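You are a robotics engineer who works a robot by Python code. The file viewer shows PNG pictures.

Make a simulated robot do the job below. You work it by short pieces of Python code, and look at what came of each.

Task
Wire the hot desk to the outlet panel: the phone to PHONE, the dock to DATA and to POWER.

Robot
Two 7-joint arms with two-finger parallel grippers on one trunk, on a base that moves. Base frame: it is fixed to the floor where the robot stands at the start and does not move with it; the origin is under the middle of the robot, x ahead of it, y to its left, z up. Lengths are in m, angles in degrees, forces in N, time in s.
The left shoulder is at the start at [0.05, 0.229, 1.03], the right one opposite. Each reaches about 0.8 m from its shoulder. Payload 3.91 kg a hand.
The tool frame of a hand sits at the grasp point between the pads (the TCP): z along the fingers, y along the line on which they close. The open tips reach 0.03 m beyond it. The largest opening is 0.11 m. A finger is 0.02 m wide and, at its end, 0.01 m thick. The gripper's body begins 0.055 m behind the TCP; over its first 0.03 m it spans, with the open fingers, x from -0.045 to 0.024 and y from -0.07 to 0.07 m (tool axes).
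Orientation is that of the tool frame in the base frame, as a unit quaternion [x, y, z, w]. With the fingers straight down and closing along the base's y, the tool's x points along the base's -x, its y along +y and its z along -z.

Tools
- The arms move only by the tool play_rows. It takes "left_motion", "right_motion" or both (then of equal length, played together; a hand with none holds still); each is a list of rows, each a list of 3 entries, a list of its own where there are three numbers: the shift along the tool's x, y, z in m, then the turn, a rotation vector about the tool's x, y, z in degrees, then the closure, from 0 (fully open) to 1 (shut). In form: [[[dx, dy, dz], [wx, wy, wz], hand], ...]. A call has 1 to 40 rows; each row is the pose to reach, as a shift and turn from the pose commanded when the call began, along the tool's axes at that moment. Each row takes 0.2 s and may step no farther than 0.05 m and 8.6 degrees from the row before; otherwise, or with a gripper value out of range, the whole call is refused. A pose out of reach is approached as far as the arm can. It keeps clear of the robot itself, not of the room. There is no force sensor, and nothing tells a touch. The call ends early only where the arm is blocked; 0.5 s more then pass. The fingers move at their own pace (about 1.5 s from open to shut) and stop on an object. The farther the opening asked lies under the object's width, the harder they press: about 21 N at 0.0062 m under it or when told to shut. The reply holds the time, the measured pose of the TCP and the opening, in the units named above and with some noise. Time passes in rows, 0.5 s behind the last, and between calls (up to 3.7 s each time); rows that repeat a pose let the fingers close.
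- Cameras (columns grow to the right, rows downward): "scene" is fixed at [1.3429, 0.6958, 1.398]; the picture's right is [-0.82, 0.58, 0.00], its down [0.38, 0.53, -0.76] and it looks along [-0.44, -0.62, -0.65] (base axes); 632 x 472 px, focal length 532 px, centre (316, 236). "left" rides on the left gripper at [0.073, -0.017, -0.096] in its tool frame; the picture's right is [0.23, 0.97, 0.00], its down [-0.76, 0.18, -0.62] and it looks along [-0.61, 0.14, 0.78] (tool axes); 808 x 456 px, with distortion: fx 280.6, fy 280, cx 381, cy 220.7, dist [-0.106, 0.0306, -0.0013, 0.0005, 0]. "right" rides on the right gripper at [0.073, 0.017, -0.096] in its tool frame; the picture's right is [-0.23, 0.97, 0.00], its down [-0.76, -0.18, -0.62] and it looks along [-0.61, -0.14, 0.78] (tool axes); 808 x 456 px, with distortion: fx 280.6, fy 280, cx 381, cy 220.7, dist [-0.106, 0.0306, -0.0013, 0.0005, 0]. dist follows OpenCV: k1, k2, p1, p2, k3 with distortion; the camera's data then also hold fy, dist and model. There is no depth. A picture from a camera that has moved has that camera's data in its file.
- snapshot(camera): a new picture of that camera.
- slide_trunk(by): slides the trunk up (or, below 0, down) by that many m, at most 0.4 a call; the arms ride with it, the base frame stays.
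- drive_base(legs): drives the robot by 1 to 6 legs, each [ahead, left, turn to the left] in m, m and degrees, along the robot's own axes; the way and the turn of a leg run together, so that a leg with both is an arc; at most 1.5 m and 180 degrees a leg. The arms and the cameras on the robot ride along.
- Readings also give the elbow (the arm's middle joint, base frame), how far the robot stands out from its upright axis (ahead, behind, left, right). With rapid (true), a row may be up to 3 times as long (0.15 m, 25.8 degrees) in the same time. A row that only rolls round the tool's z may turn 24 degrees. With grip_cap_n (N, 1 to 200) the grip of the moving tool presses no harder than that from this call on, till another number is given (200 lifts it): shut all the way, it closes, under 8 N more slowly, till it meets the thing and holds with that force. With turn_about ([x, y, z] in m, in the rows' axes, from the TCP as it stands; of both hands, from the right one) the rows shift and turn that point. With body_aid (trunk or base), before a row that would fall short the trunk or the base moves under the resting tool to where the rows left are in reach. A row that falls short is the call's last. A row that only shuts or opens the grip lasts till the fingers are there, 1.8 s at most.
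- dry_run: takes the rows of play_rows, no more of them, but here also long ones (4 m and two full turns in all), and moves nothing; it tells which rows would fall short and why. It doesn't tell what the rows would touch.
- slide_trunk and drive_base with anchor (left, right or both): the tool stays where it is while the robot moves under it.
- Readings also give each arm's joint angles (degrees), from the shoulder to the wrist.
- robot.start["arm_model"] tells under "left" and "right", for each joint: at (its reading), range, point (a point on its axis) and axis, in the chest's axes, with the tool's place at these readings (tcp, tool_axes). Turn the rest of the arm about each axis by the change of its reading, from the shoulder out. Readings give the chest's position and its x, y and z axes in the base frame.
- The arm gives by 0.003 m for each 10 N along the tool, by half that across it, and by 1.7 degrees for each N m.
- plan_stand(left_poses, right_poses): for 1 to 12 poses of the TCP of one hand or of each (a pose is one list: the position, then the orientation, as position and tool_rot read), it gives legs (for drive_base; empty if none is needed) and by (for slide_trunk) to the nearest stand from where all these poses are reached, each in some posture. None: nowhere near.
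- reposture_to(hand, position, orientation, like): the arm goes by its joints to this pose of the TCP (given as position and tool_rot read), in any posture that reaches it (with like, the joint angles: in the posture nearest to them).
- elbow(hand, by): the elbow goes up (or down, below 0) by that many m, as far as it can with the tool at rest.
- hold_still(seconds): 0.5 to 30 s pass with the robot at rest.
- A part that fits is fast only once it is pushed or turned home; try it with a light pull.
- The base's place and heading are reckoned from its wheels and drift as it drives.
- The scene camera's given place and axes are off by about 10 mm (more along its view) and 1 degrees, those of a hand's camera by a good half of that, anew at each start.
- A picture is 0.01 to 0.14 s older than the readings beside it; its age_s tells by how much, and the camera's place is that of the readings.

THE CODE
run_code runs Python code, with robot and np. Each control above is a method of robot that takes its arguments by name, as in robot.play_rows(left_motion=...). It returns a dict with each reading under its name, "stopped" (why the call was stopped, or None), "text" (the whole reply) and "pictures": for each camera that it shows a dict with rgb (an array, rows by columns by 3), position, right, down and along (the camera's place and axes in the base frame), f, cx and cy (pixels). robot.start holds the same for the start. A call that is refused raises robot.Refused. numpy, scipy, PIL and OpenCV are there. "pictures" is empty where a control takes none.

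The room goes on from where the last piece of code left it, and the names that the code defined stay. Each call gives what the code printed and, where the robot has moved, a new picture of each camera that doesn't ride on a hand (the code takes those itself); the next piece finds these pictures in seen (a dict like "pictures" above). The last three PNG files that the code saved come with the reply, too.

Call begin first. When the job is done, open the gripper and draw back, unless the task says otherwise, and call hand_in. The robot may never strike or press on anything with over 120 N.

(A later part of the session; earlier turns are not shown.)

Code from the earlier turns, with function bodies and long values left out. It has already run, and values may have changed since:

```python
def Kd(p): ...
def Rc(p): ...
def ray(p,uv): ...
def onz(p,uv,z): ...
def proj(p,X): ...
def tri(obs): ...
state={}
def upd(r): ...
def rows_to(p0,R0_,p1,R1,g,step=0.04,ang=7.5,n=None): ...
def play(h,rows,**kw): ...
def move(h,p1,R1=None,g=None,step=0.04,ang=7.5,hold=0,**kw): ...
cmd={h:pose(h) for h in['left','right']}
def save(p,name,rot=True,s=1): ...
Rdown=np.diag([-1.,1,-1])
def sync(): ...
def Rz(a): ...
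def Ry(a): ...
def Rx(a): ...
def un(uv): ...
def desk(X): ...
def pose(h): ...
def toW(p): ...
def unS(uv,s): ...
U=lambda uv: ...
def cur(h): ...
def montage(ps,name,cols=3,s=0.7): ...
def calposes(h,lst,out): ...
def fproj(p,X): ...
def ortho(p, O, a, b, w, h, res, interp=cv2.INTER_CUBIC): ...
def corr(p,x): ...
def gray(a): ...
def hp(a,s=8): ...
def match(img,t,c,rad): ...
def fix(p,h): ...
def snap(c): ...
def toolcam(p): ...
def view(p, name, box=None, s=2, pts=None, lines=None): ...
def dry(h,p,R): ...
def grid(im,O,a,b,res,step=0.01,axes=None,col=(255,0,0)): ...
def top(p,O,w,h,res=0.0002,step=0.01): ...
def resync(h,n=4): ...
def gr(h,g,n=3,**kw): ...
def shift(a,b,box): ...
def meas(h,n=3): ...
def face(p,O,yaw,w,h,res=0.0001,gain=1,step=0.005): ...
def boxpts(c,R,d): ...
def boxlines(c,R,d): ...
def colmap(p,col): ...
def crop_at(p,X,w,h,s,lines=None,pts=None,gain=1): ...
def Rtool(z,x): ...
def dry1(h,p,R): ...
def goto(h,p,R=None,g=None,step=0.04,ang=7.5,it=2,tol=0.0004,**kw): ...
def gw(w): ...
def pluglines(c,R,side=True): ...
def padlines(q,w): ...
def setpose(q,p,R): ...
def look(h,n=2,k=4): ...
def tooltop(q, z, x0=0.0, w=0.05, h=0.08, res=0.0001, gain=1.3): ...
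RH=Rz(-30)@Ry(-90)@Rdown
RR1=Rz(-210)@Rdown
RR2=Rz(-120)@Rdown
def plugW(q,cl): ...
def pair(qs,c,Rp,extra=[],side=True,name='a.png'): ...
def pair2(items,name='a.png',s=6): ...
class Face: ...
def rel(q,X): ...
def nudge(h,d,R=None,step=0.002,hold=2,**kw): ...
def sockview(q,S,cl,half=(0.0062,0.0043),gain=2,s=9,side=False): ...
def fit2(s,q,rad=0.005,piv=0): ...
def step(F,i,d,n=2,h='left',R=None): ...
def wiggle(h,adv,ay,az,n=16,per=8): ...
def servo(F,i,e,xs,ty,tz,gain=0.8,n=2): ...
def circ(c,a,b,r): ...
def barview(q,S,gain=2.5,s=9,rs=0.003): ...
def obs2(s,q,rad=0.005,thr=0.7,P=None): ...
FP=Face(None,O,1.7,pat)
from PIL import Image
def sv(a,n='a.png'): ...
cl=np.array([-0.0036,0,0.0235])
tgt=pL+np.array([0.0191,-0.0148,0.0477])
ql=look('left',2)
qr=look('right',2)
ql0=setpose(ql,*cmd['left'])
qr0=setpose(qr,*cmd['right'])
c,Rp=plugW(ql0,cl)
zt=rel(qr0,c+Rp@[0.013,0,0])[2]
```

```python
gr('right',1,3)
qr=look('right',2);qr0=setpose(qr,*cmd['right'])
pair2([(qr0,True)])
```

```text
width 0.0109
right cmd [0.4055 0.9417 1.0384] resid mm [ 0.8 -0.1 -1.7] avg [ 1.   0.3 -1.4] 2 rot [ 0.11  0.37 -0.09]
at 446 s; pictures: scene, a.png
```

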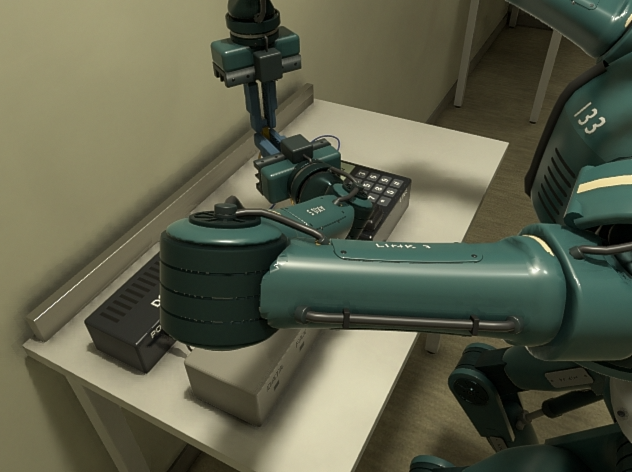

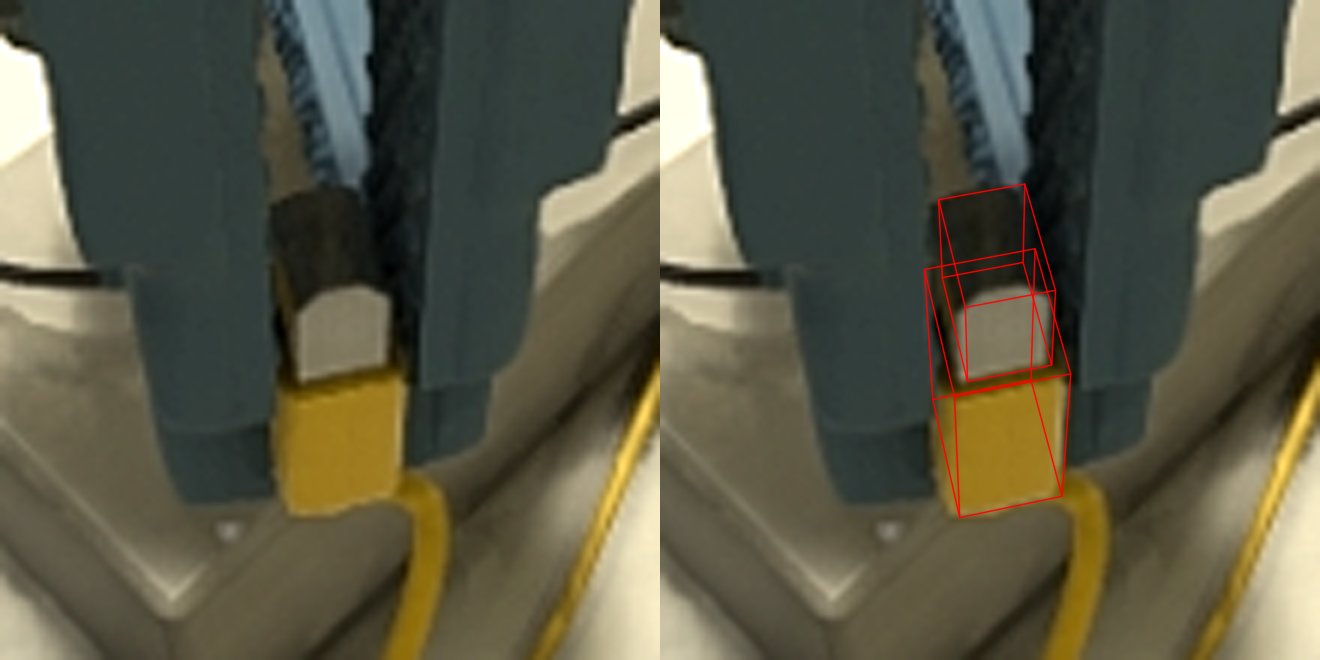

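```python
gr('right',gw(0.018),3)
nudge('right',[0,-0.0003,-0.0018],step=0.005,hold=1)
gr('right',1,3)
qr=look('right',2);qr0=setpose(qr,*cmd['right'])
pair2([(qr0,True)])
```

```text
width 0.018
width 0.011
right cmd [0.4057 0.9419 1.0402] resid mm [ 1.2 -0.2 -1.6] avg [ 1.1  0.1 -1.5] 3 rot [ 0.09  0.42 -0.05]
at 448 s; pictures: scene, a.png
```

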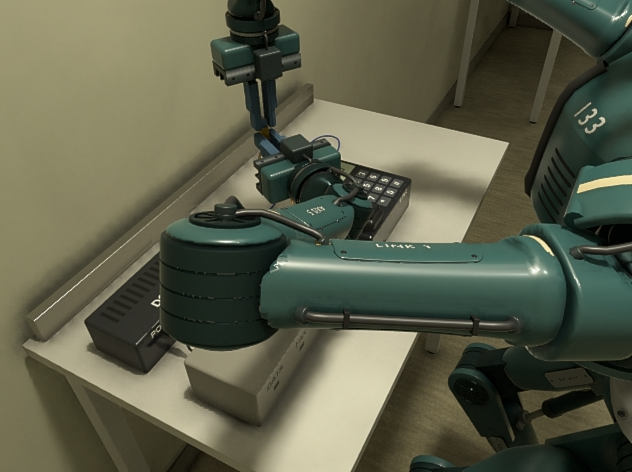

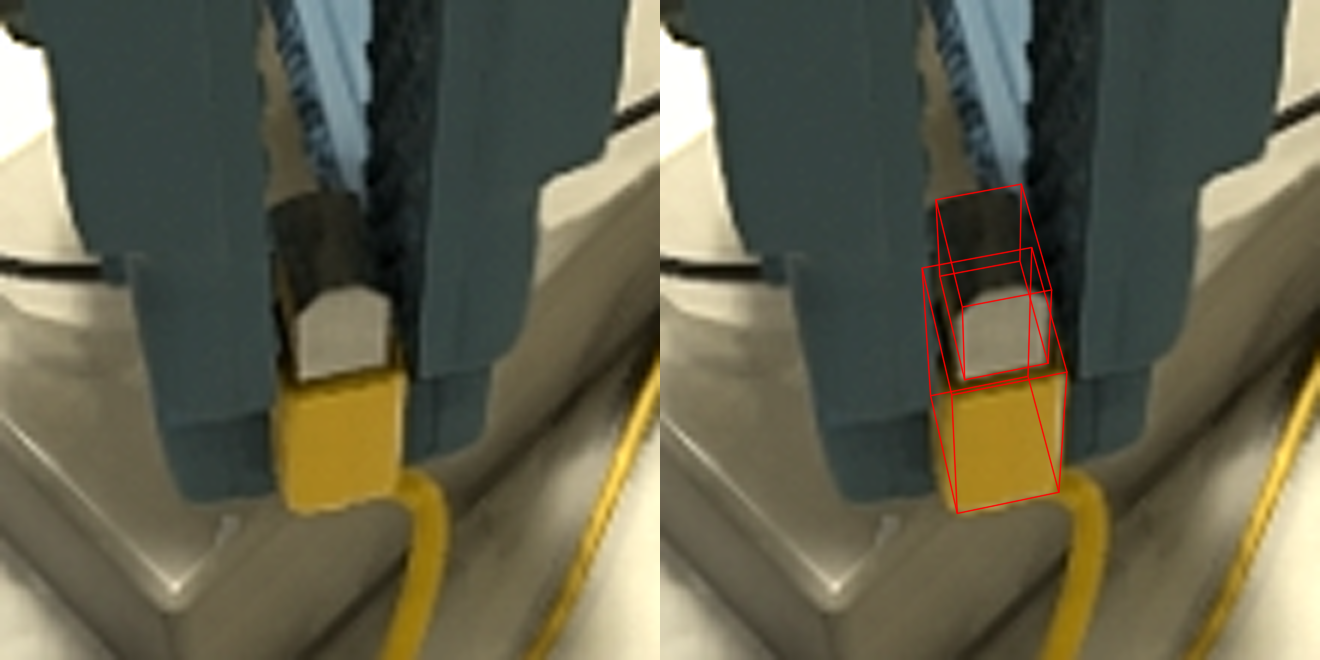

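```python
gr('right',gw(0.018),3)
nudge('right',[0,0,-0.0016],step=0.005,hold=1)
gr('right',1,3)
qr=look('right',2);qr0=setpose(qr,*cmd['right'])
pair2([(qr0,True)])
print(cmd['right'][0]-cmd['left'][0])
```

```text
width 0.0181
width 0.0071
right cmd [0.4057 0.9419 1.0418] resid mm [ 1.5  0.8 -2. ] avg [ 1.2  0.3 -1.6] 4 rot [ 0.17  0.28 -0.07]
[ 0.0207 -0.0131  0.0518]
at 451 s; pictures: scene, a.png
```

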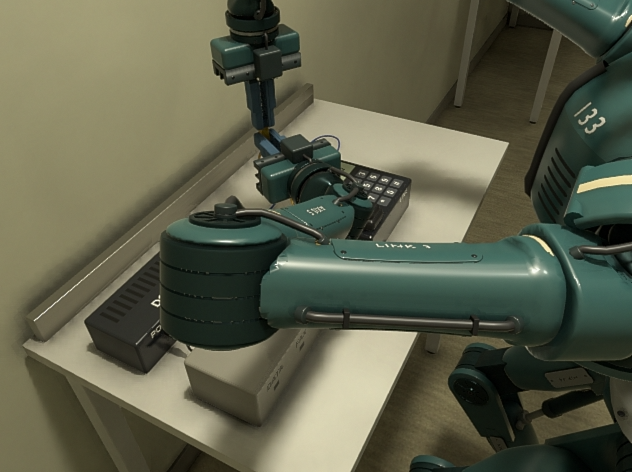

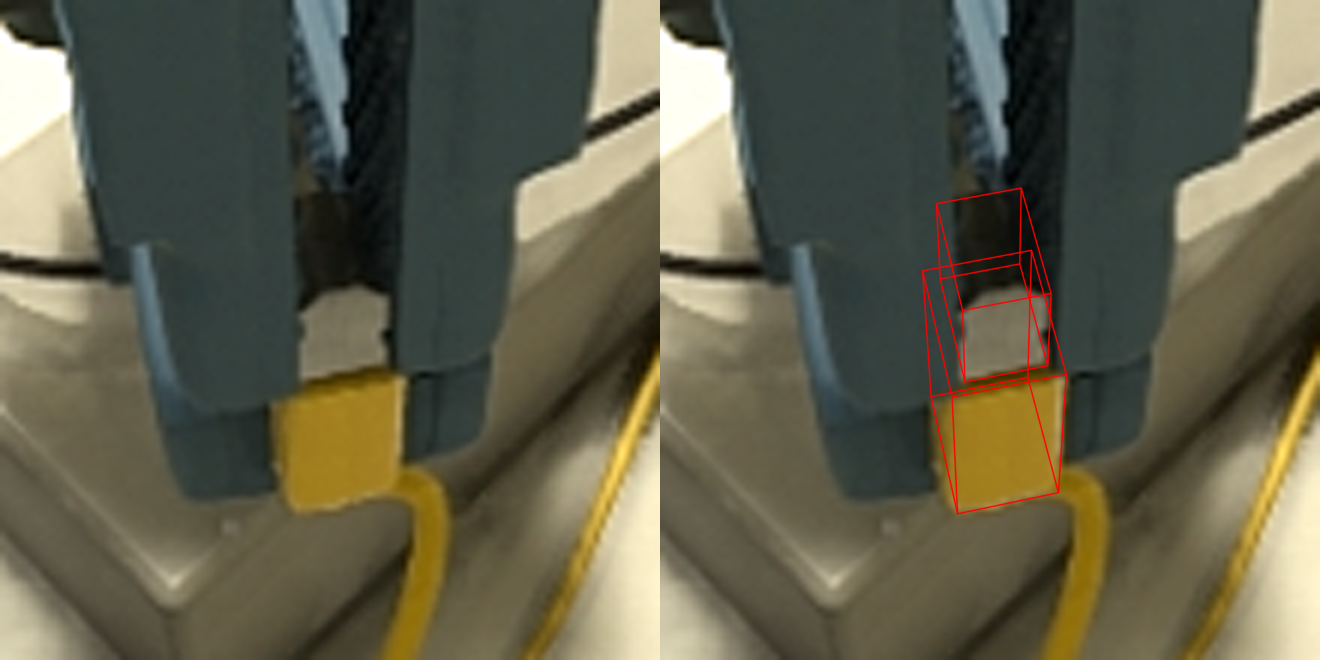

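```python
gr('left',gw(0.032),4)
move('right',cmd['right'][0],RR2,ang=6,hold=2)
ql=look('left',2);qr=look('right',2)
ql0=setpose(ql,*cmd['left']);qr0=setpose(qr,*cmd['right'])
c,Rp=plugW(ql0,cl)
pair2([(ql0,False),(qr0,False)])
sv(tooltop(ql,cl[2]-0.0055,w=0.06,h=0.08),'b.png')
print(state['right_grip_width'])
```

```text
width 0.0322
left cmd [0.385 0.955 0.99 ] resid mm [-1.  -1.   0.7] avg [-1.  -1.1  0.8] 2 rot [ 0.13 -0.03  0.14]
right cmd [0.4057 0.9419 1.0418] resid mm [ 2.1 -0.2 -1.4] avg [ 2.1 -0.2 -1.4] 1 rot [ 0.08  0.38 -0.03]
0.0071
at 456 s; pictures: scene, a.png, b.png
```

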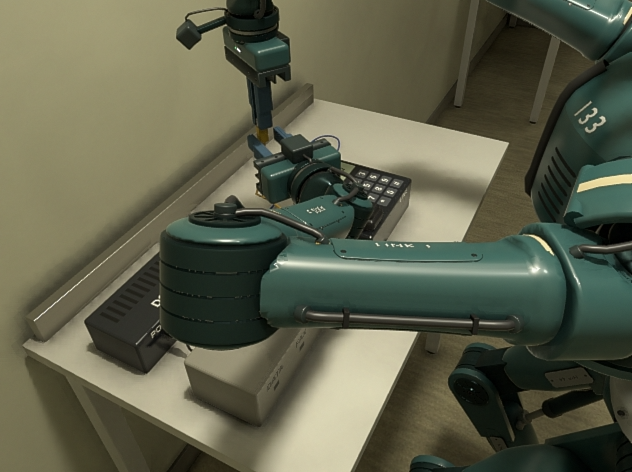

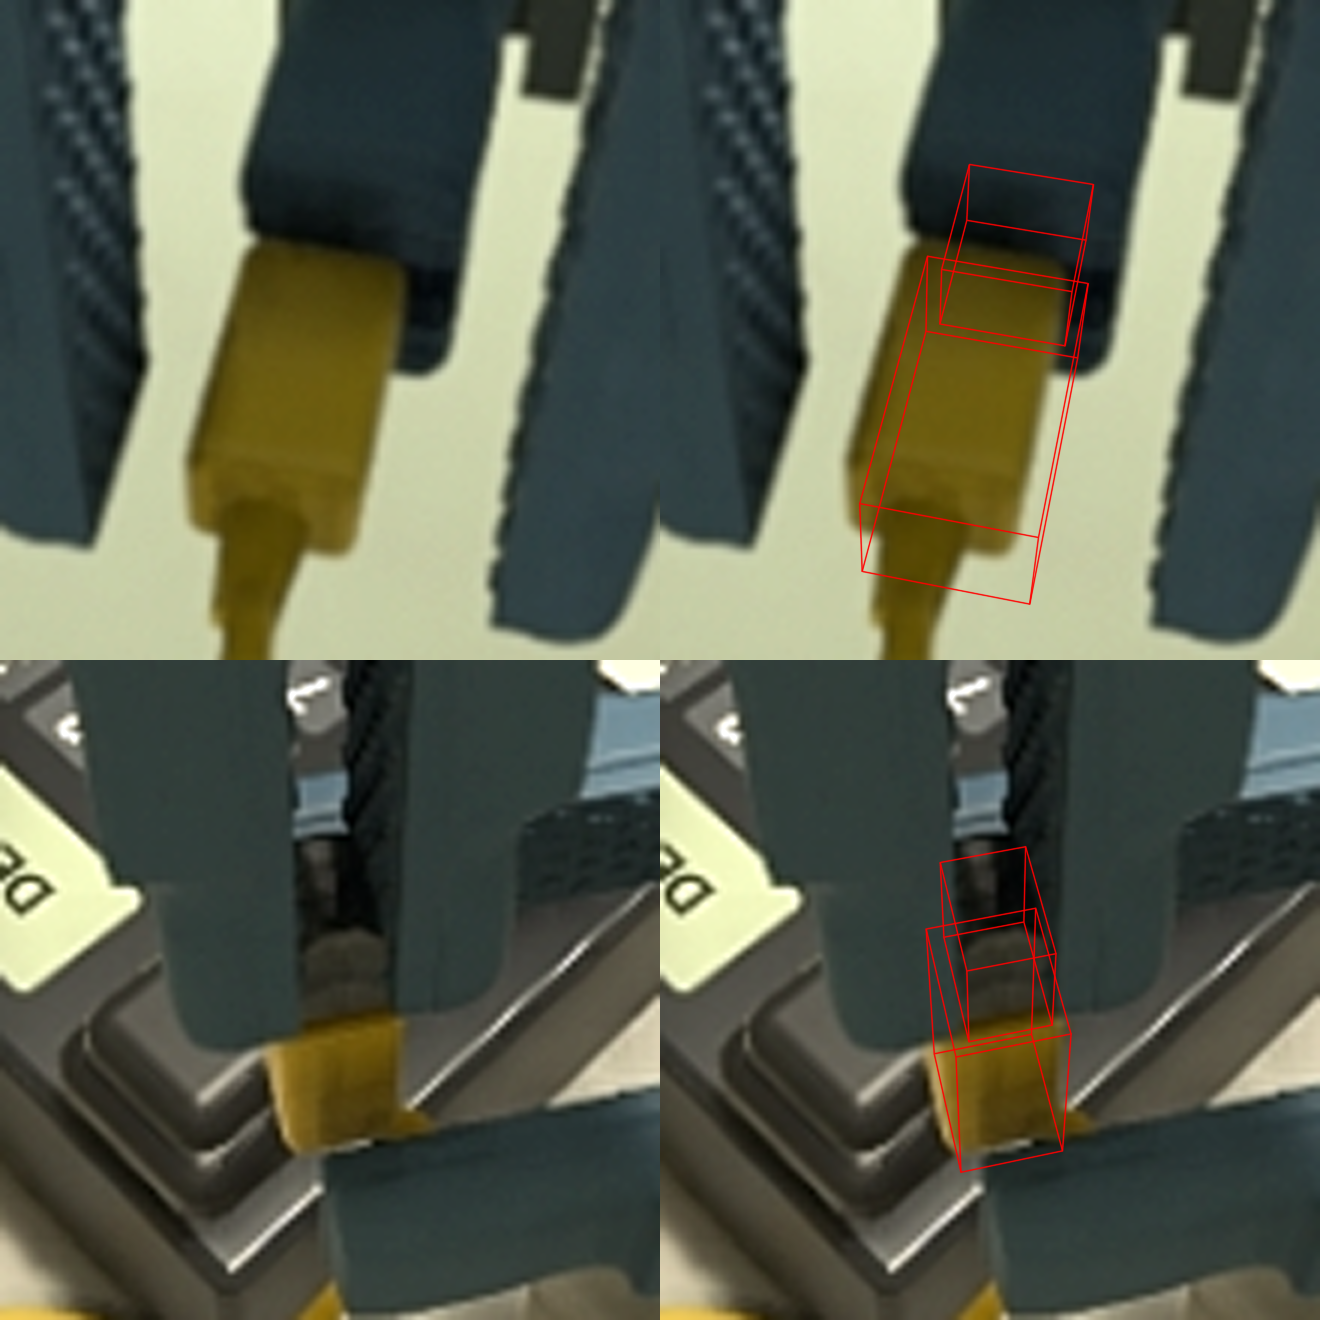

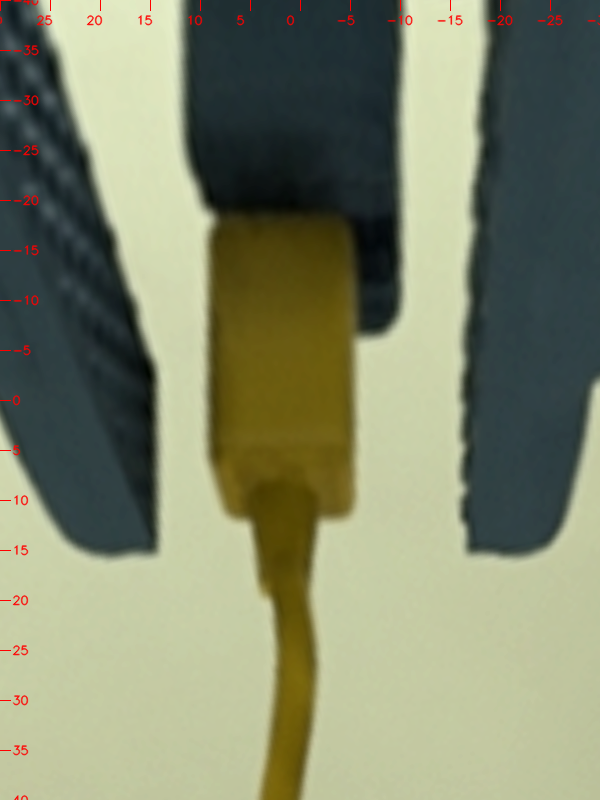

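```python
d=RH@np.array([0.0018,-0.0017,-0.0007])
move('right',cmd['right'][0]+d,step=0.003,hold=2)
ql=look('left',2)
a1=tooltop(ql,cl[2]-0.0055,w=0.06,h=0.08)
gr('left',1,3)
ql=look('left',2)
a2=tooltop(ql,cl[2]-0.0055,w=0.06,h=0.08)
sv(np.hstack([a1,a2]),'b.png')
```

```text
left cmd [0.385 0.955 0.99 ] resid mm [-0.9 -0.9  0.7] avg [-1.  -1.1  0.8] 2 rot [ 0.13 -0.03  0.14]
width 0.0141
left cmd [0.385 0.955 0.99 ] resid mm [ 0.  -0.9  0. ] avg [-0.7 -1.   0.5] 3 rot [0.15 0.01 0.23]
at 458 s; pictures: scene, b.png
```

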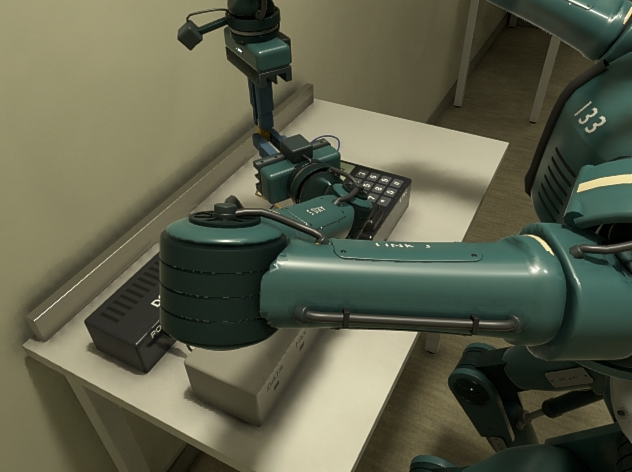

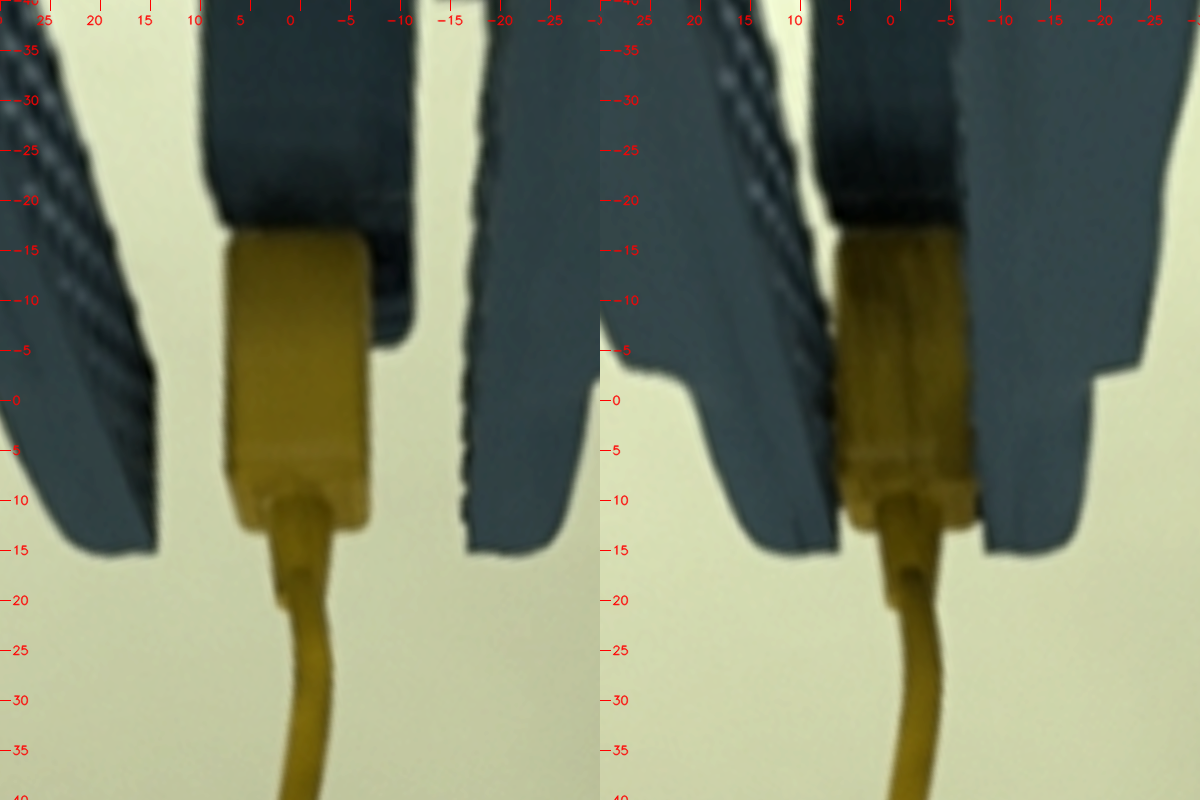

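```python
gr('right',gw(0.03),3)
pr=cmd['right'][0].copy()
move('right',pr+[0,0,0.035],step=0.01,hold=1)
ql=look('left',3);qa=look('right',3)
move('right',pr+[0,0,0.035],RR1,ang=7,hold=2)
qb=look('right',3)
cl=np.array([-0.0045,-0.0003,0.0230])
ql0=setpose(ql,*cmd['left'])
c,Rp=plugW(ql,cl)
Image.fromarray(np.vstack([np.hstack([crop_at(q_,c+Rp@[0.005,0,0],90,80,6,gain=1.3),crop_at(q_,c+Rp@[0.005,0,0],90,80,6,pluglines(c,Rp,False),gain=1.3)]) for q_ in (ql,qa,qb)])).save('a.png')
sv(tooltop(ql,cl[2]-0.0055,w=0.06,h=0.08),'b.png')
```

```text
width 0.0298
left cmd [0.385 0.955 0.99 ] resid mm [-0.8 -1.1  0.9] avg [-0.7 -1.1  0.6] 4 rot [ 0.08 -0.01  0.09]
right cmd [0.4042 0.9408 1.075 ] resid mm [ 2.1 -1.4 -2.6] avg [ 2.1 -0.8 -2. ] 2 rot [ 0.03  0.45 -0.22]
right cmd [0.4042 0.9408 1.075 ] resid mm [ 1.8  0.3 -2.2] avg [ 1.7  0.5 -2.1] 2 rot [ 0.23  0.27 -0.35]
at 463 s; pictures: scene, a.png, b.png
```

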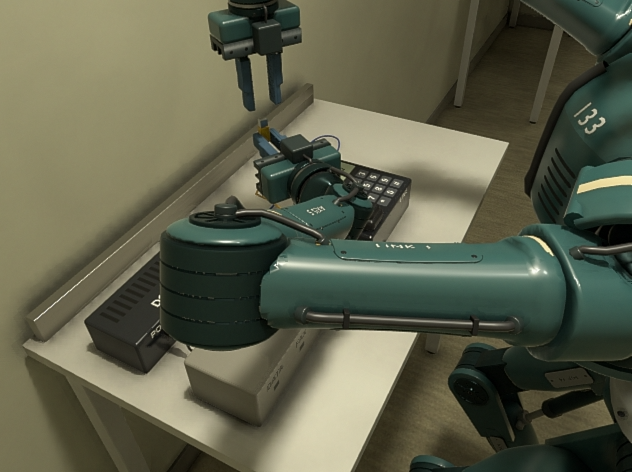

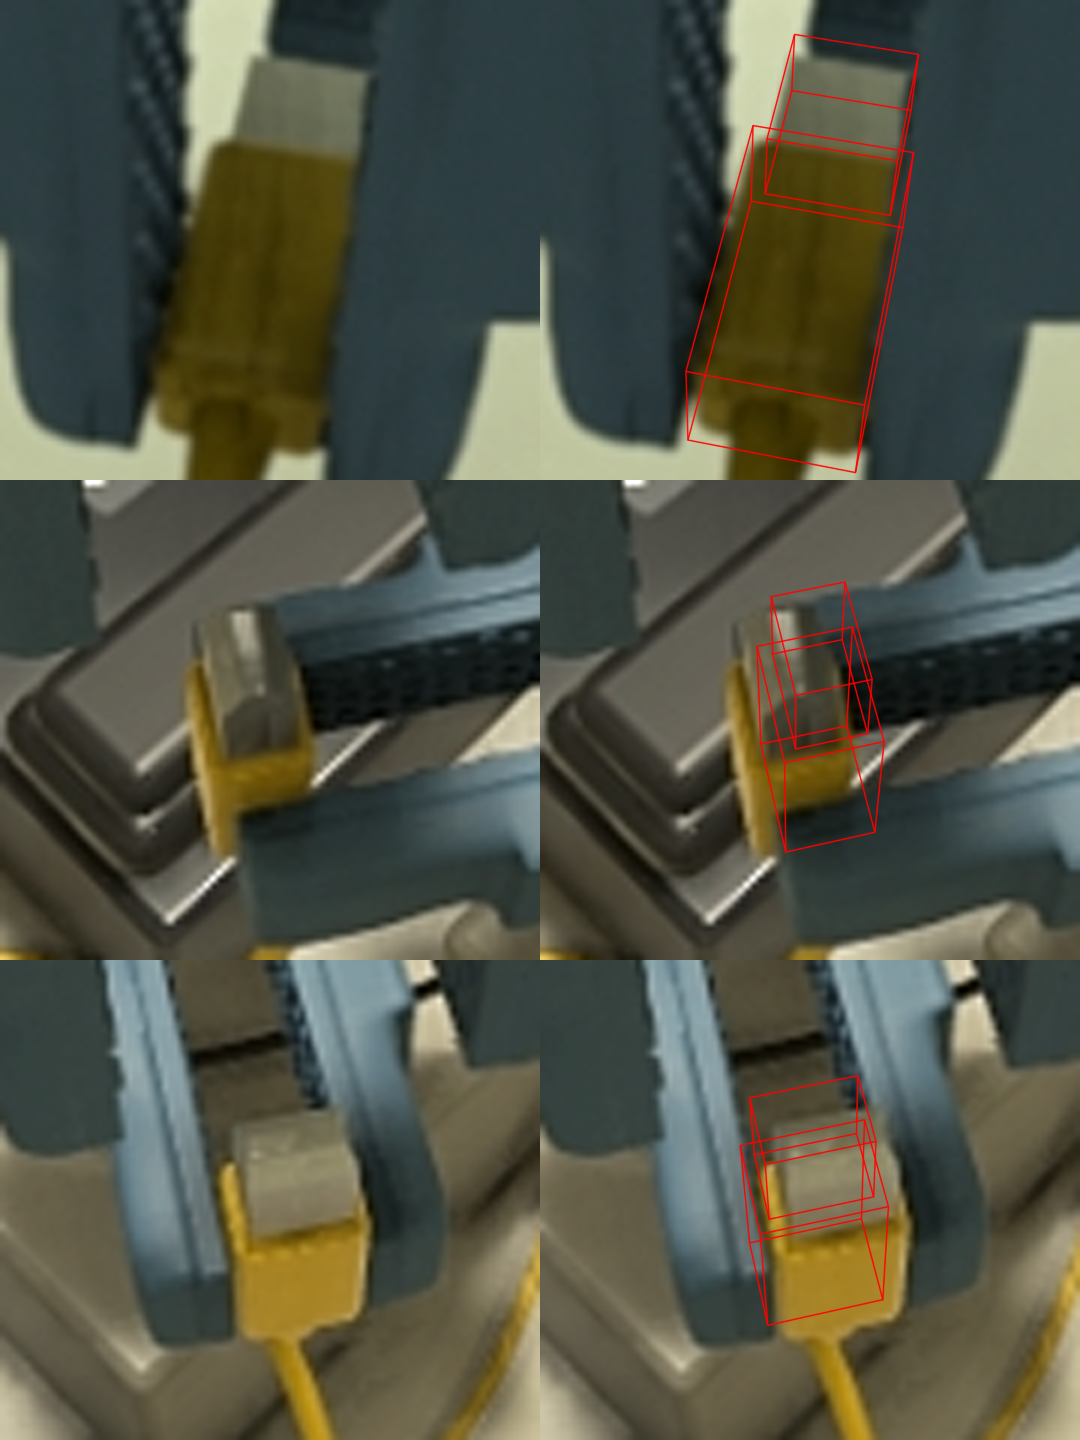

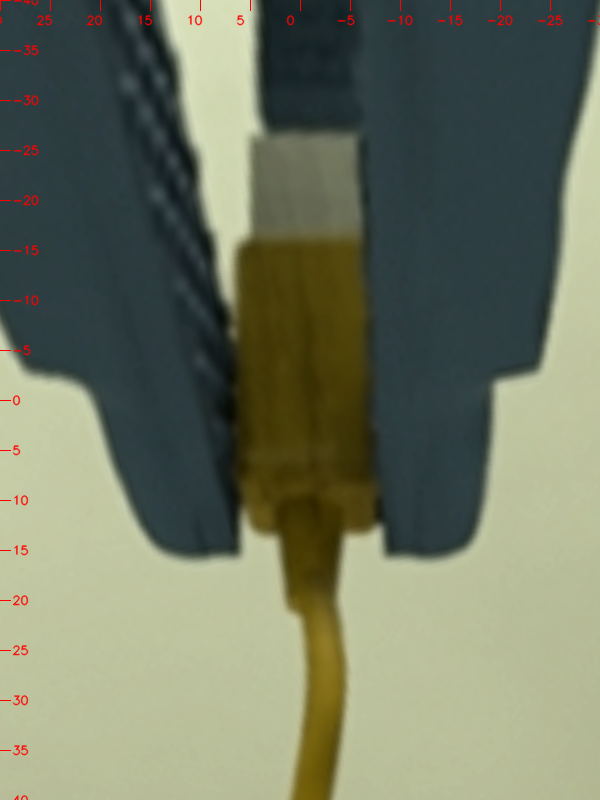

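```python
cl=np.array([-0.0063,-0.0003,0.0258])
c,Rp=plugW(ql,cl)
ex=padlines(ql,0.0143)
Image.fromarray(np.vstack([np.hstack([crop_at(q_,c+Rp@[0.005,0,0],90,80,7,gain=1.3),crop_at(q_,c+Rp@[0.005,0,0],90,80,7,pluglines(c,Rp,False)+ex,gain=1.3)]) for q_ in (ql,qa,qb)])).save('a.png')
```

```text
at 463 s; pictures: a.png
```

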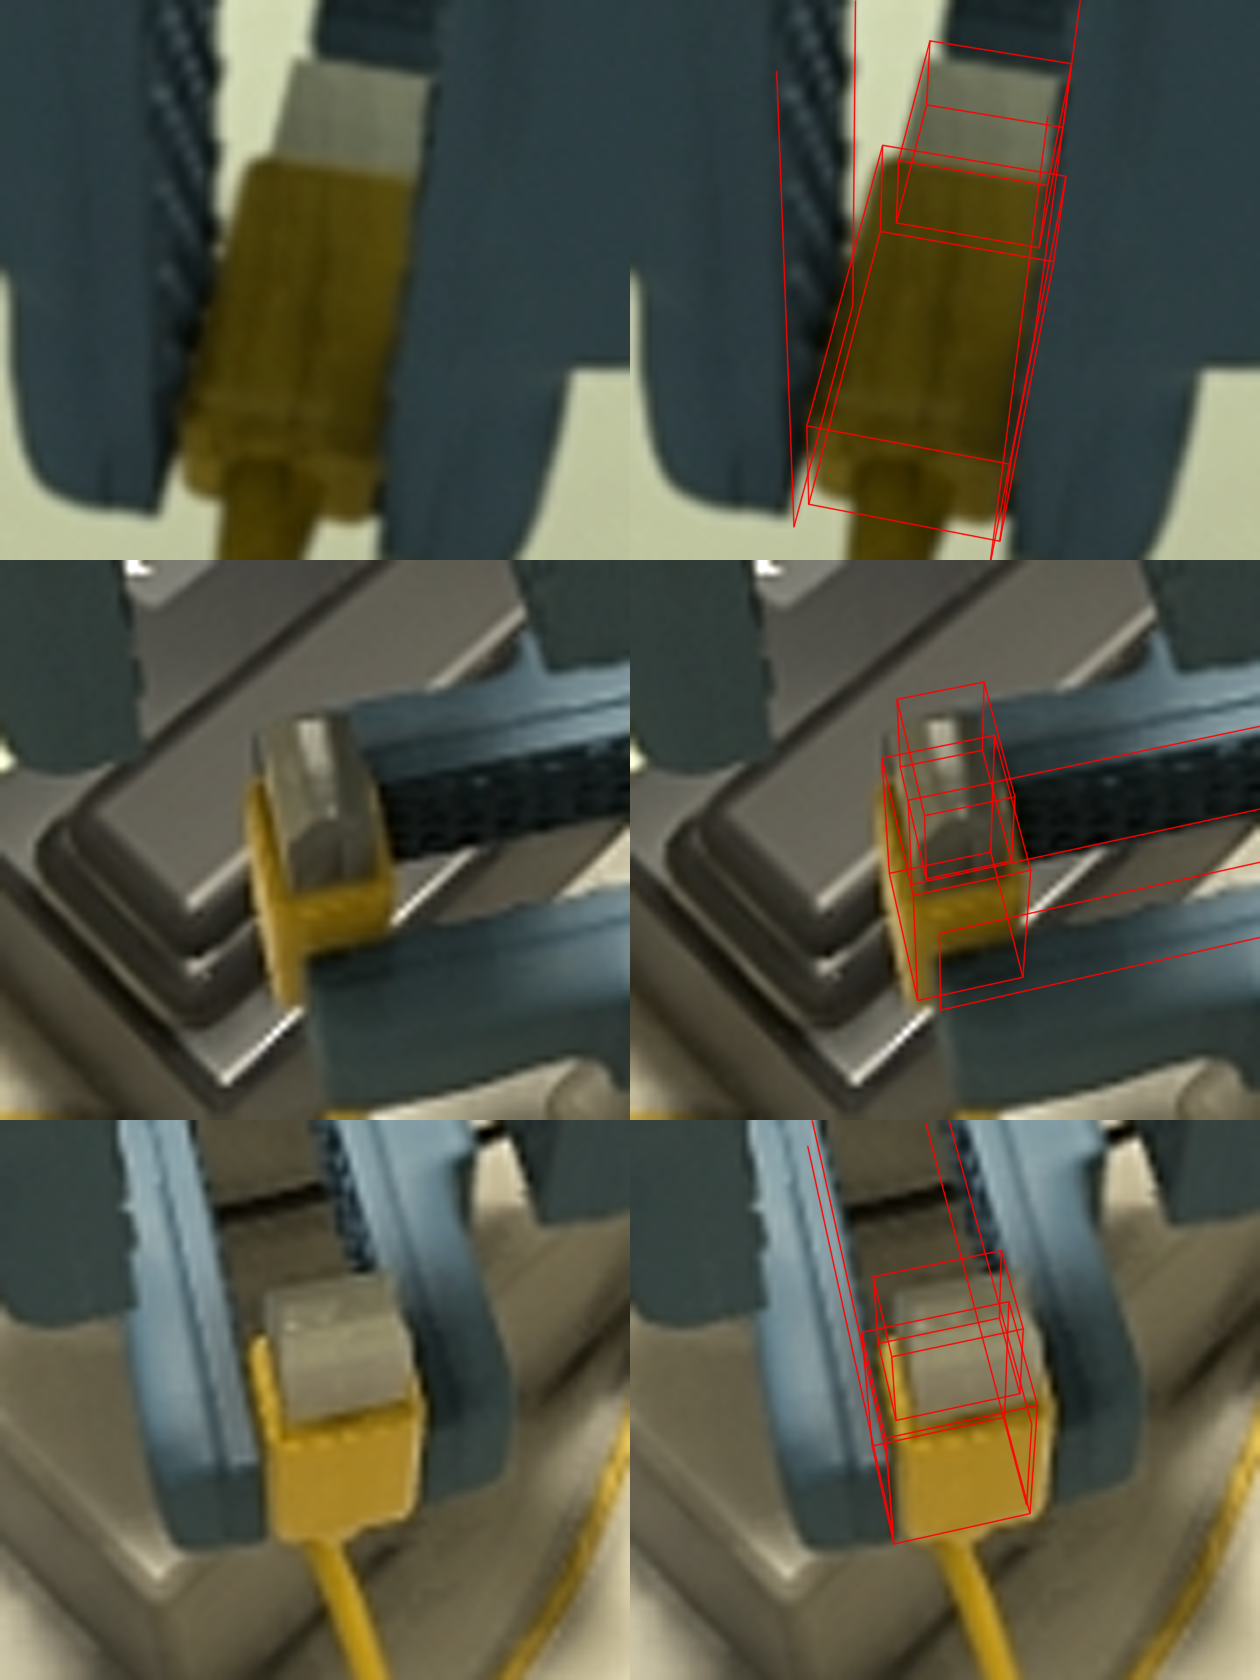

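```python
cl=np.array([-0.0063,-0.0003,0.0260]);TIPL=cl+[-0.026,0,0]
move('right',cmd['right'][0]+[0,0,0.04],step=0.02)
move('right',[0.33,0.80,1.12],RR1,step=0.03)
RI=Rz(2.45)@Rdown
move('left',[0.34,1.06,0.98],Rz(-10)@Ry(-35)@Rdown,step=0.008,ang=5)
move('left',[0.26,1.16,0.96],RI,step=0.008,ang=5,hold=1)
qr=look('right',2);sv(qr['rgb'],'r.png')
ql=look('left',2);sv(ql['rgb'],'l.png')
print(state['left_grip_width'])
```

```text
right cmd [0.33 0.8  1.12] resid mm [ 3.4  1.8 -1.7] avg [ 3.4  1.8 -1.7] 1 rot [ 0.24  0.17 -0.29]
left cmd [0.26 1.16 0.96] resid mm [ 0.3 -0.7  0.3] avg [ 0.3 -0.7  0.3] 1 rot [0.07 0.12 0.05]
0.0141
at 473 s; pictures: scene, r.png, l.png
```

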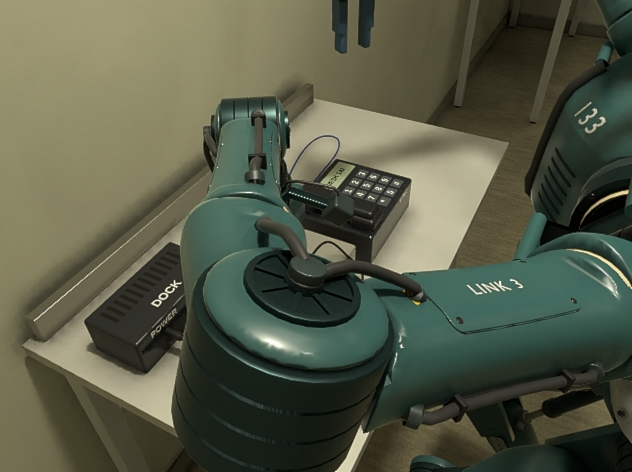

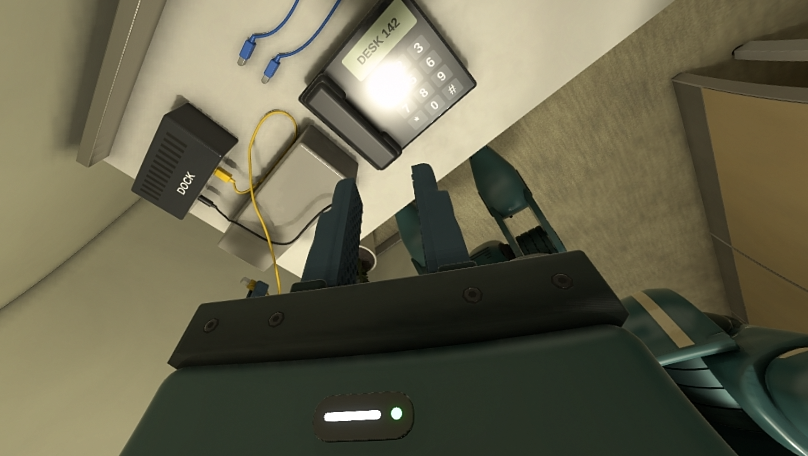

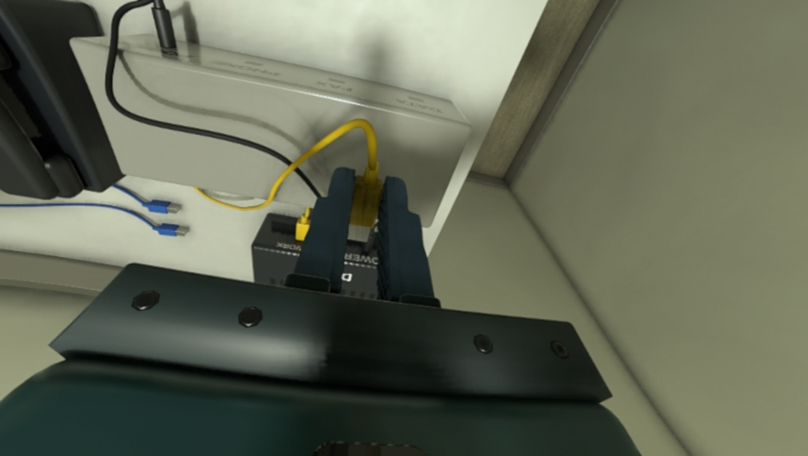

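```python
nP=Rz(2.45)@np.array([1.,0,0])
S=FP.W[0];print(S)
pI=S-RI@TIPL-0.018*nP;print(pI)
move('left',[pI[0]-0.005,pI[1],0.90],RI,step=0.008)
move('left',pI,RI,step=0.008,hold=2)
ql=look('left',2);sv(ql['rgb'],'l.png')
move('right',[0.30,0.88,1.06],Rz(-150)@Rdown,step=0.03,hold=1)
qr=look('right',2);sv(qr['rgb'],'r.png')
print(state['left_grip_width'],state.keys())
```

```text
[0.2385 1.1944 0.8009]
[0.1883 1.1926 0.8269]
left cmd [0.1883 1.1926 0.8269] resid mm [-0.1  0.  -0.4] avg [-0.1  0.  -0.4] 1 rot [ 0.09 -0.04  0.1 ]
right cmd [0.3  0.88 1.06] resid mm [ 0.8  1.5 -1.5] avg [ 0.8  1.5 -1.5] 1 rot [-0.01  0.26 -0.37]
0.0141 dict_keys(['stopped', 'time_s', 'left_position', 'left_tool_rot', 'left_grip_width', 'left_joint angles', 'left_elbow', 'right_position', 'right_tool_rot', 'right_grip_width', 'right_joint angles', 'right_elbow', 'trunk travel left (down, up)', 'robot x, y, heading', 'stands out', 'chest position', 'chest axes', 'arm_model', "left joints allow a turn about the tool's z of", 'stopped in leg 1', 'left hand out of reach, approached as far as the arm can', "right joints allow a turn about the tool's z of", 'right hand out of reach, approached as far as the arm can'])
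at 481 s; pictures: scene, l.png, r.png
```

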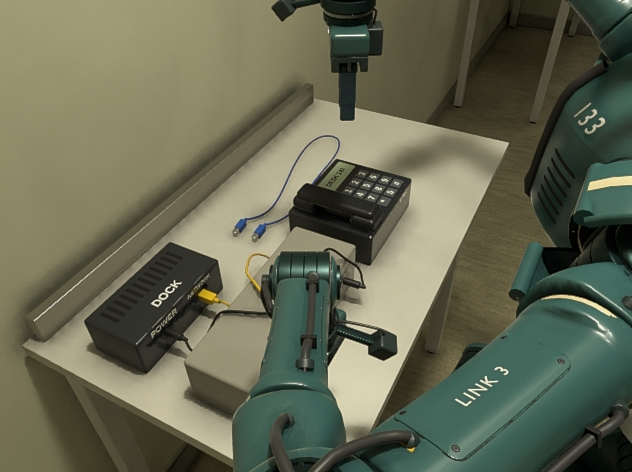

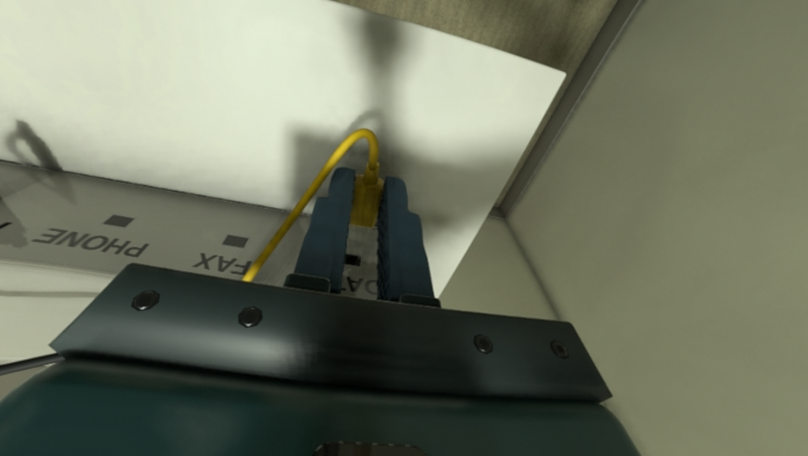

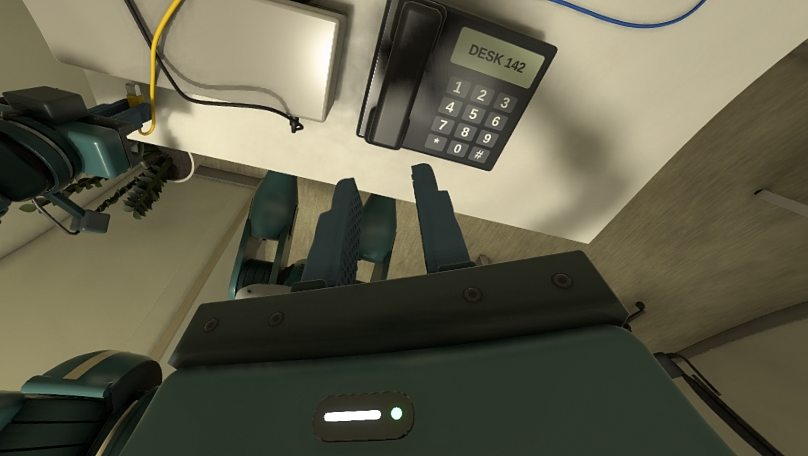

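```python
print(state['left_joint angles'],state['right_joint angles'],state['left_elbow'],state['right_elbow'])
Rv=Rz(-215)@Rdown
print(dry1('right',[0.35,1.0,1.0],Rv))
move('right',[0.35,1.0,1.0],Rv,step=0.02,hold=2)
qr=look('right',2);sv(qr['rgb'],'r.png')
sv(top(qr,np.array([0.30,1.10,0.845]),0.36,0.30,0.0004,0.02),'a.png')
print(state['right_joint angles'],state['right_elbow'])
```

```text
[105.3, 70.6, -125.3, 132.3, 79.4, -71.4, 64.5] [121.5, 18.5, -102.6, 91.3, -60.1, 88.2, 39.1] [1.2846, 0.6355, 1.1182] [0.6221, 0.1266, 1.2513]
every row is in reach
right cmd [0.35 1.   1.  ] resid mm [ 1.5  1.  -0.4] avg [ 1.5  1.  -0.4] 1 rot [ 0.09  0.39 -0.36]
[116.5, -7.6, -113.2, 62.4, -53.7, 81.2, 96.7] [0.7538, 0.1754, 1.2248]
at 484 s; pictures: scene, r.png, a.png
```

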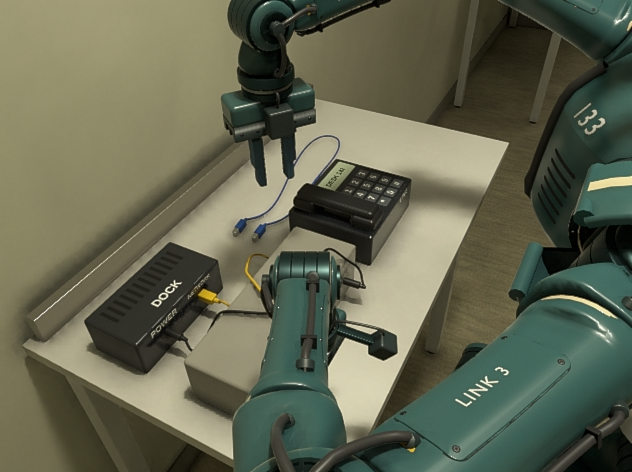

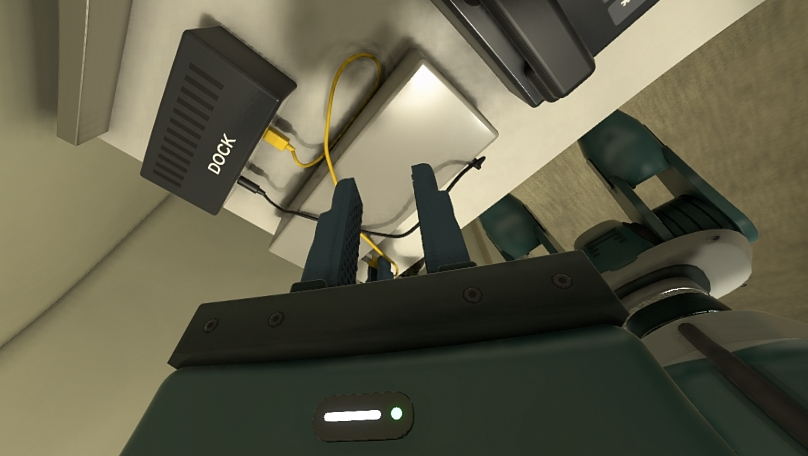

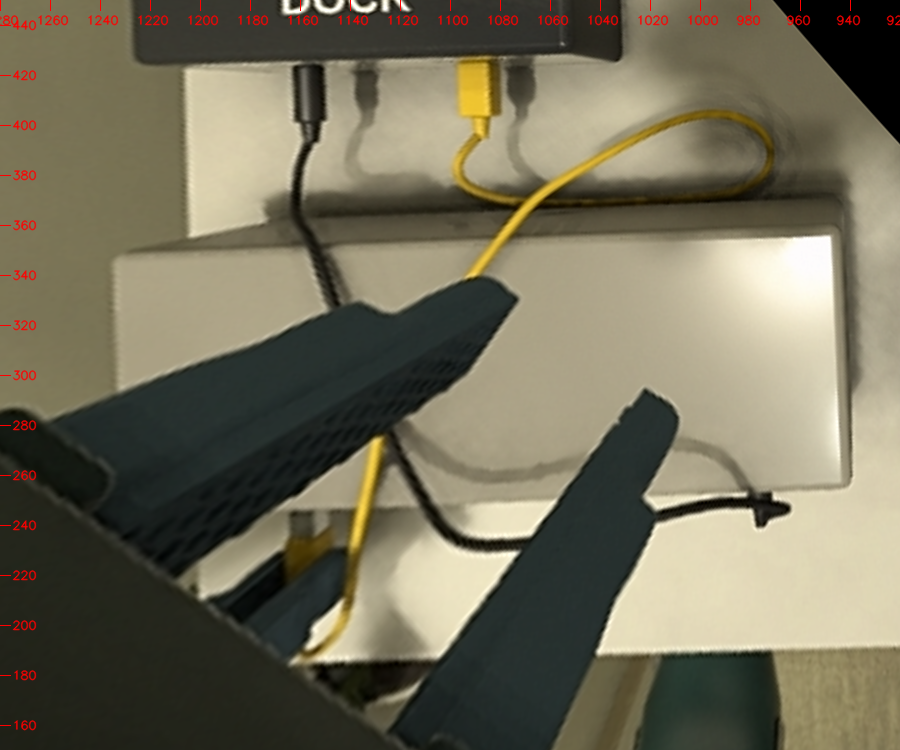

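```python
RB2=Rz(2.45)@Rx(25)@Rz(-270)@Rdown
print(RB2)
print(dry1('right',[0.374,1.09,0.92],RB2))
print(dry1('right',[0.374,1.122,0.849],RB2))
move('right',[0.374,1.085,0.93],RB2,g=1.0,step=0.02,ang=6,hold=2)
qr=look('right',2);sv(qr['rgb'],'r.png')
sv(top(qr,np.array([0.34,1.12,0.842]),0.2,0.16,0.0002,0.01),'a.png')
print(state['right_joint angles'],state['right_elbow'])
```

```text
[[ 0.0387 -0.9991 -0.0181]
 [-0.9055 -0.0427  0.4222]
 [-0.4226 -0.     -0.9063]]
every row is in reach
every row is in reach
right cmd [0.374 1.085 0.93 ] resid mm [ 1.7 -0.3 -0.9] avg [ 1.7 -0.3 -0.9] 1 rot [ 0.06  0.32 -0.18]
[104.5, -10.5, -115.2, 55.5, -45.4, 56.4, 140.3] [0.7707, 0.1672, 1.1632]
at 486 s; pictures: scene, r.png, a.png
```

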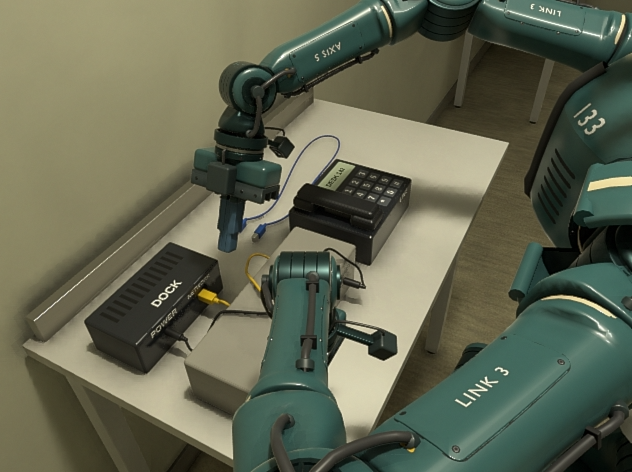

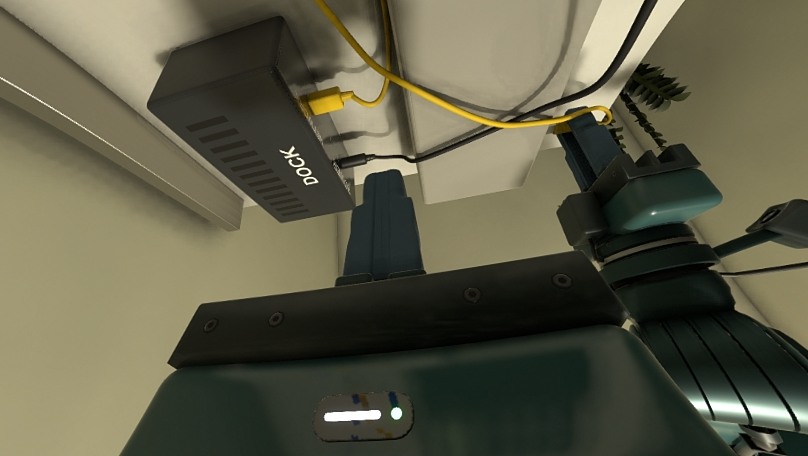

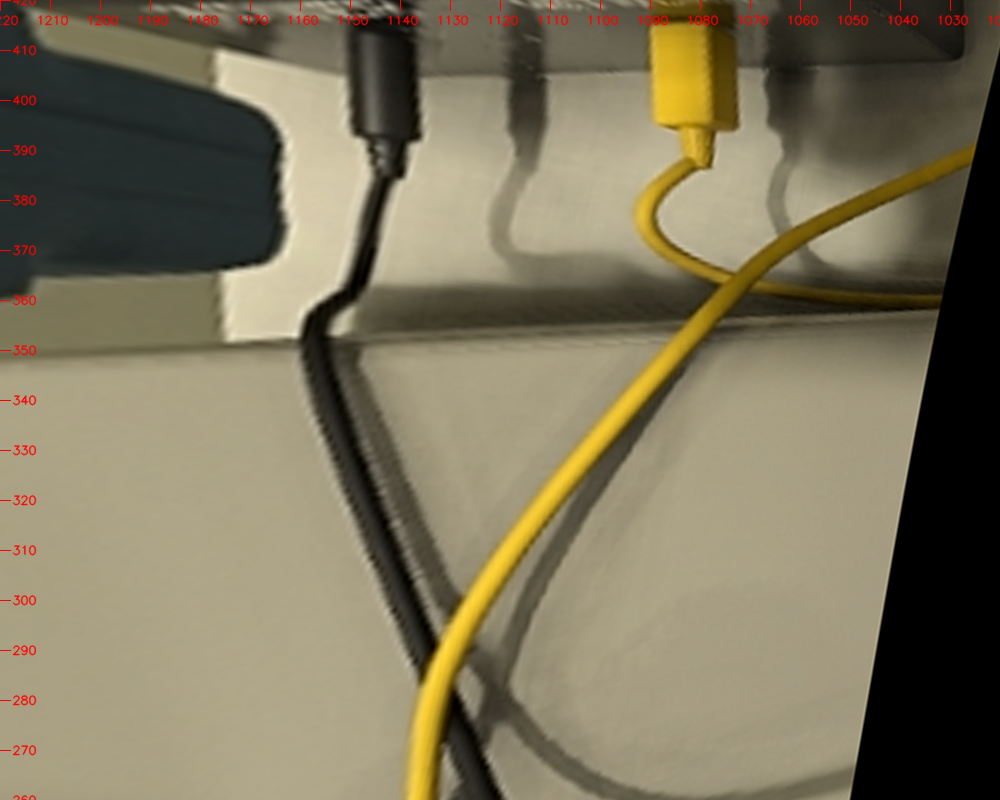

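```python
move('right',[0.376,1.108,0.875],RB2,step=0.01,hold=0)
move('right',[0.376,1.120,0.849],RB2,step=0.005,hold=2)
qr=look('right',2);sv(qr['rgb'],'r.png')
sv(crop_at(qr,np.array([0.362,1.13,0.835]),140,110,6,gain=1.3),'a.png')
sv(top(qr,np.array([0.36,1.13,0.838]),0.1,0.08,0.0001,0.005),'b.png')
print(state['right_joint angles'],state['right_elbow'])
```

```text
right cmd [0.376 1.12  0.849] resid mm [ 2.2  1.2 -1.3] avg [ 2.2  1.2 -1.3] 1 rot [ 0.09  0.24 -0.14]
[92.3, -20.0, -118.2, 40.2, -47.5, 54.5, 135.4] [0.8142, 0.1967, 1.0974]
at 490 s; pictures: scene, r.png, a.png, b.png
```

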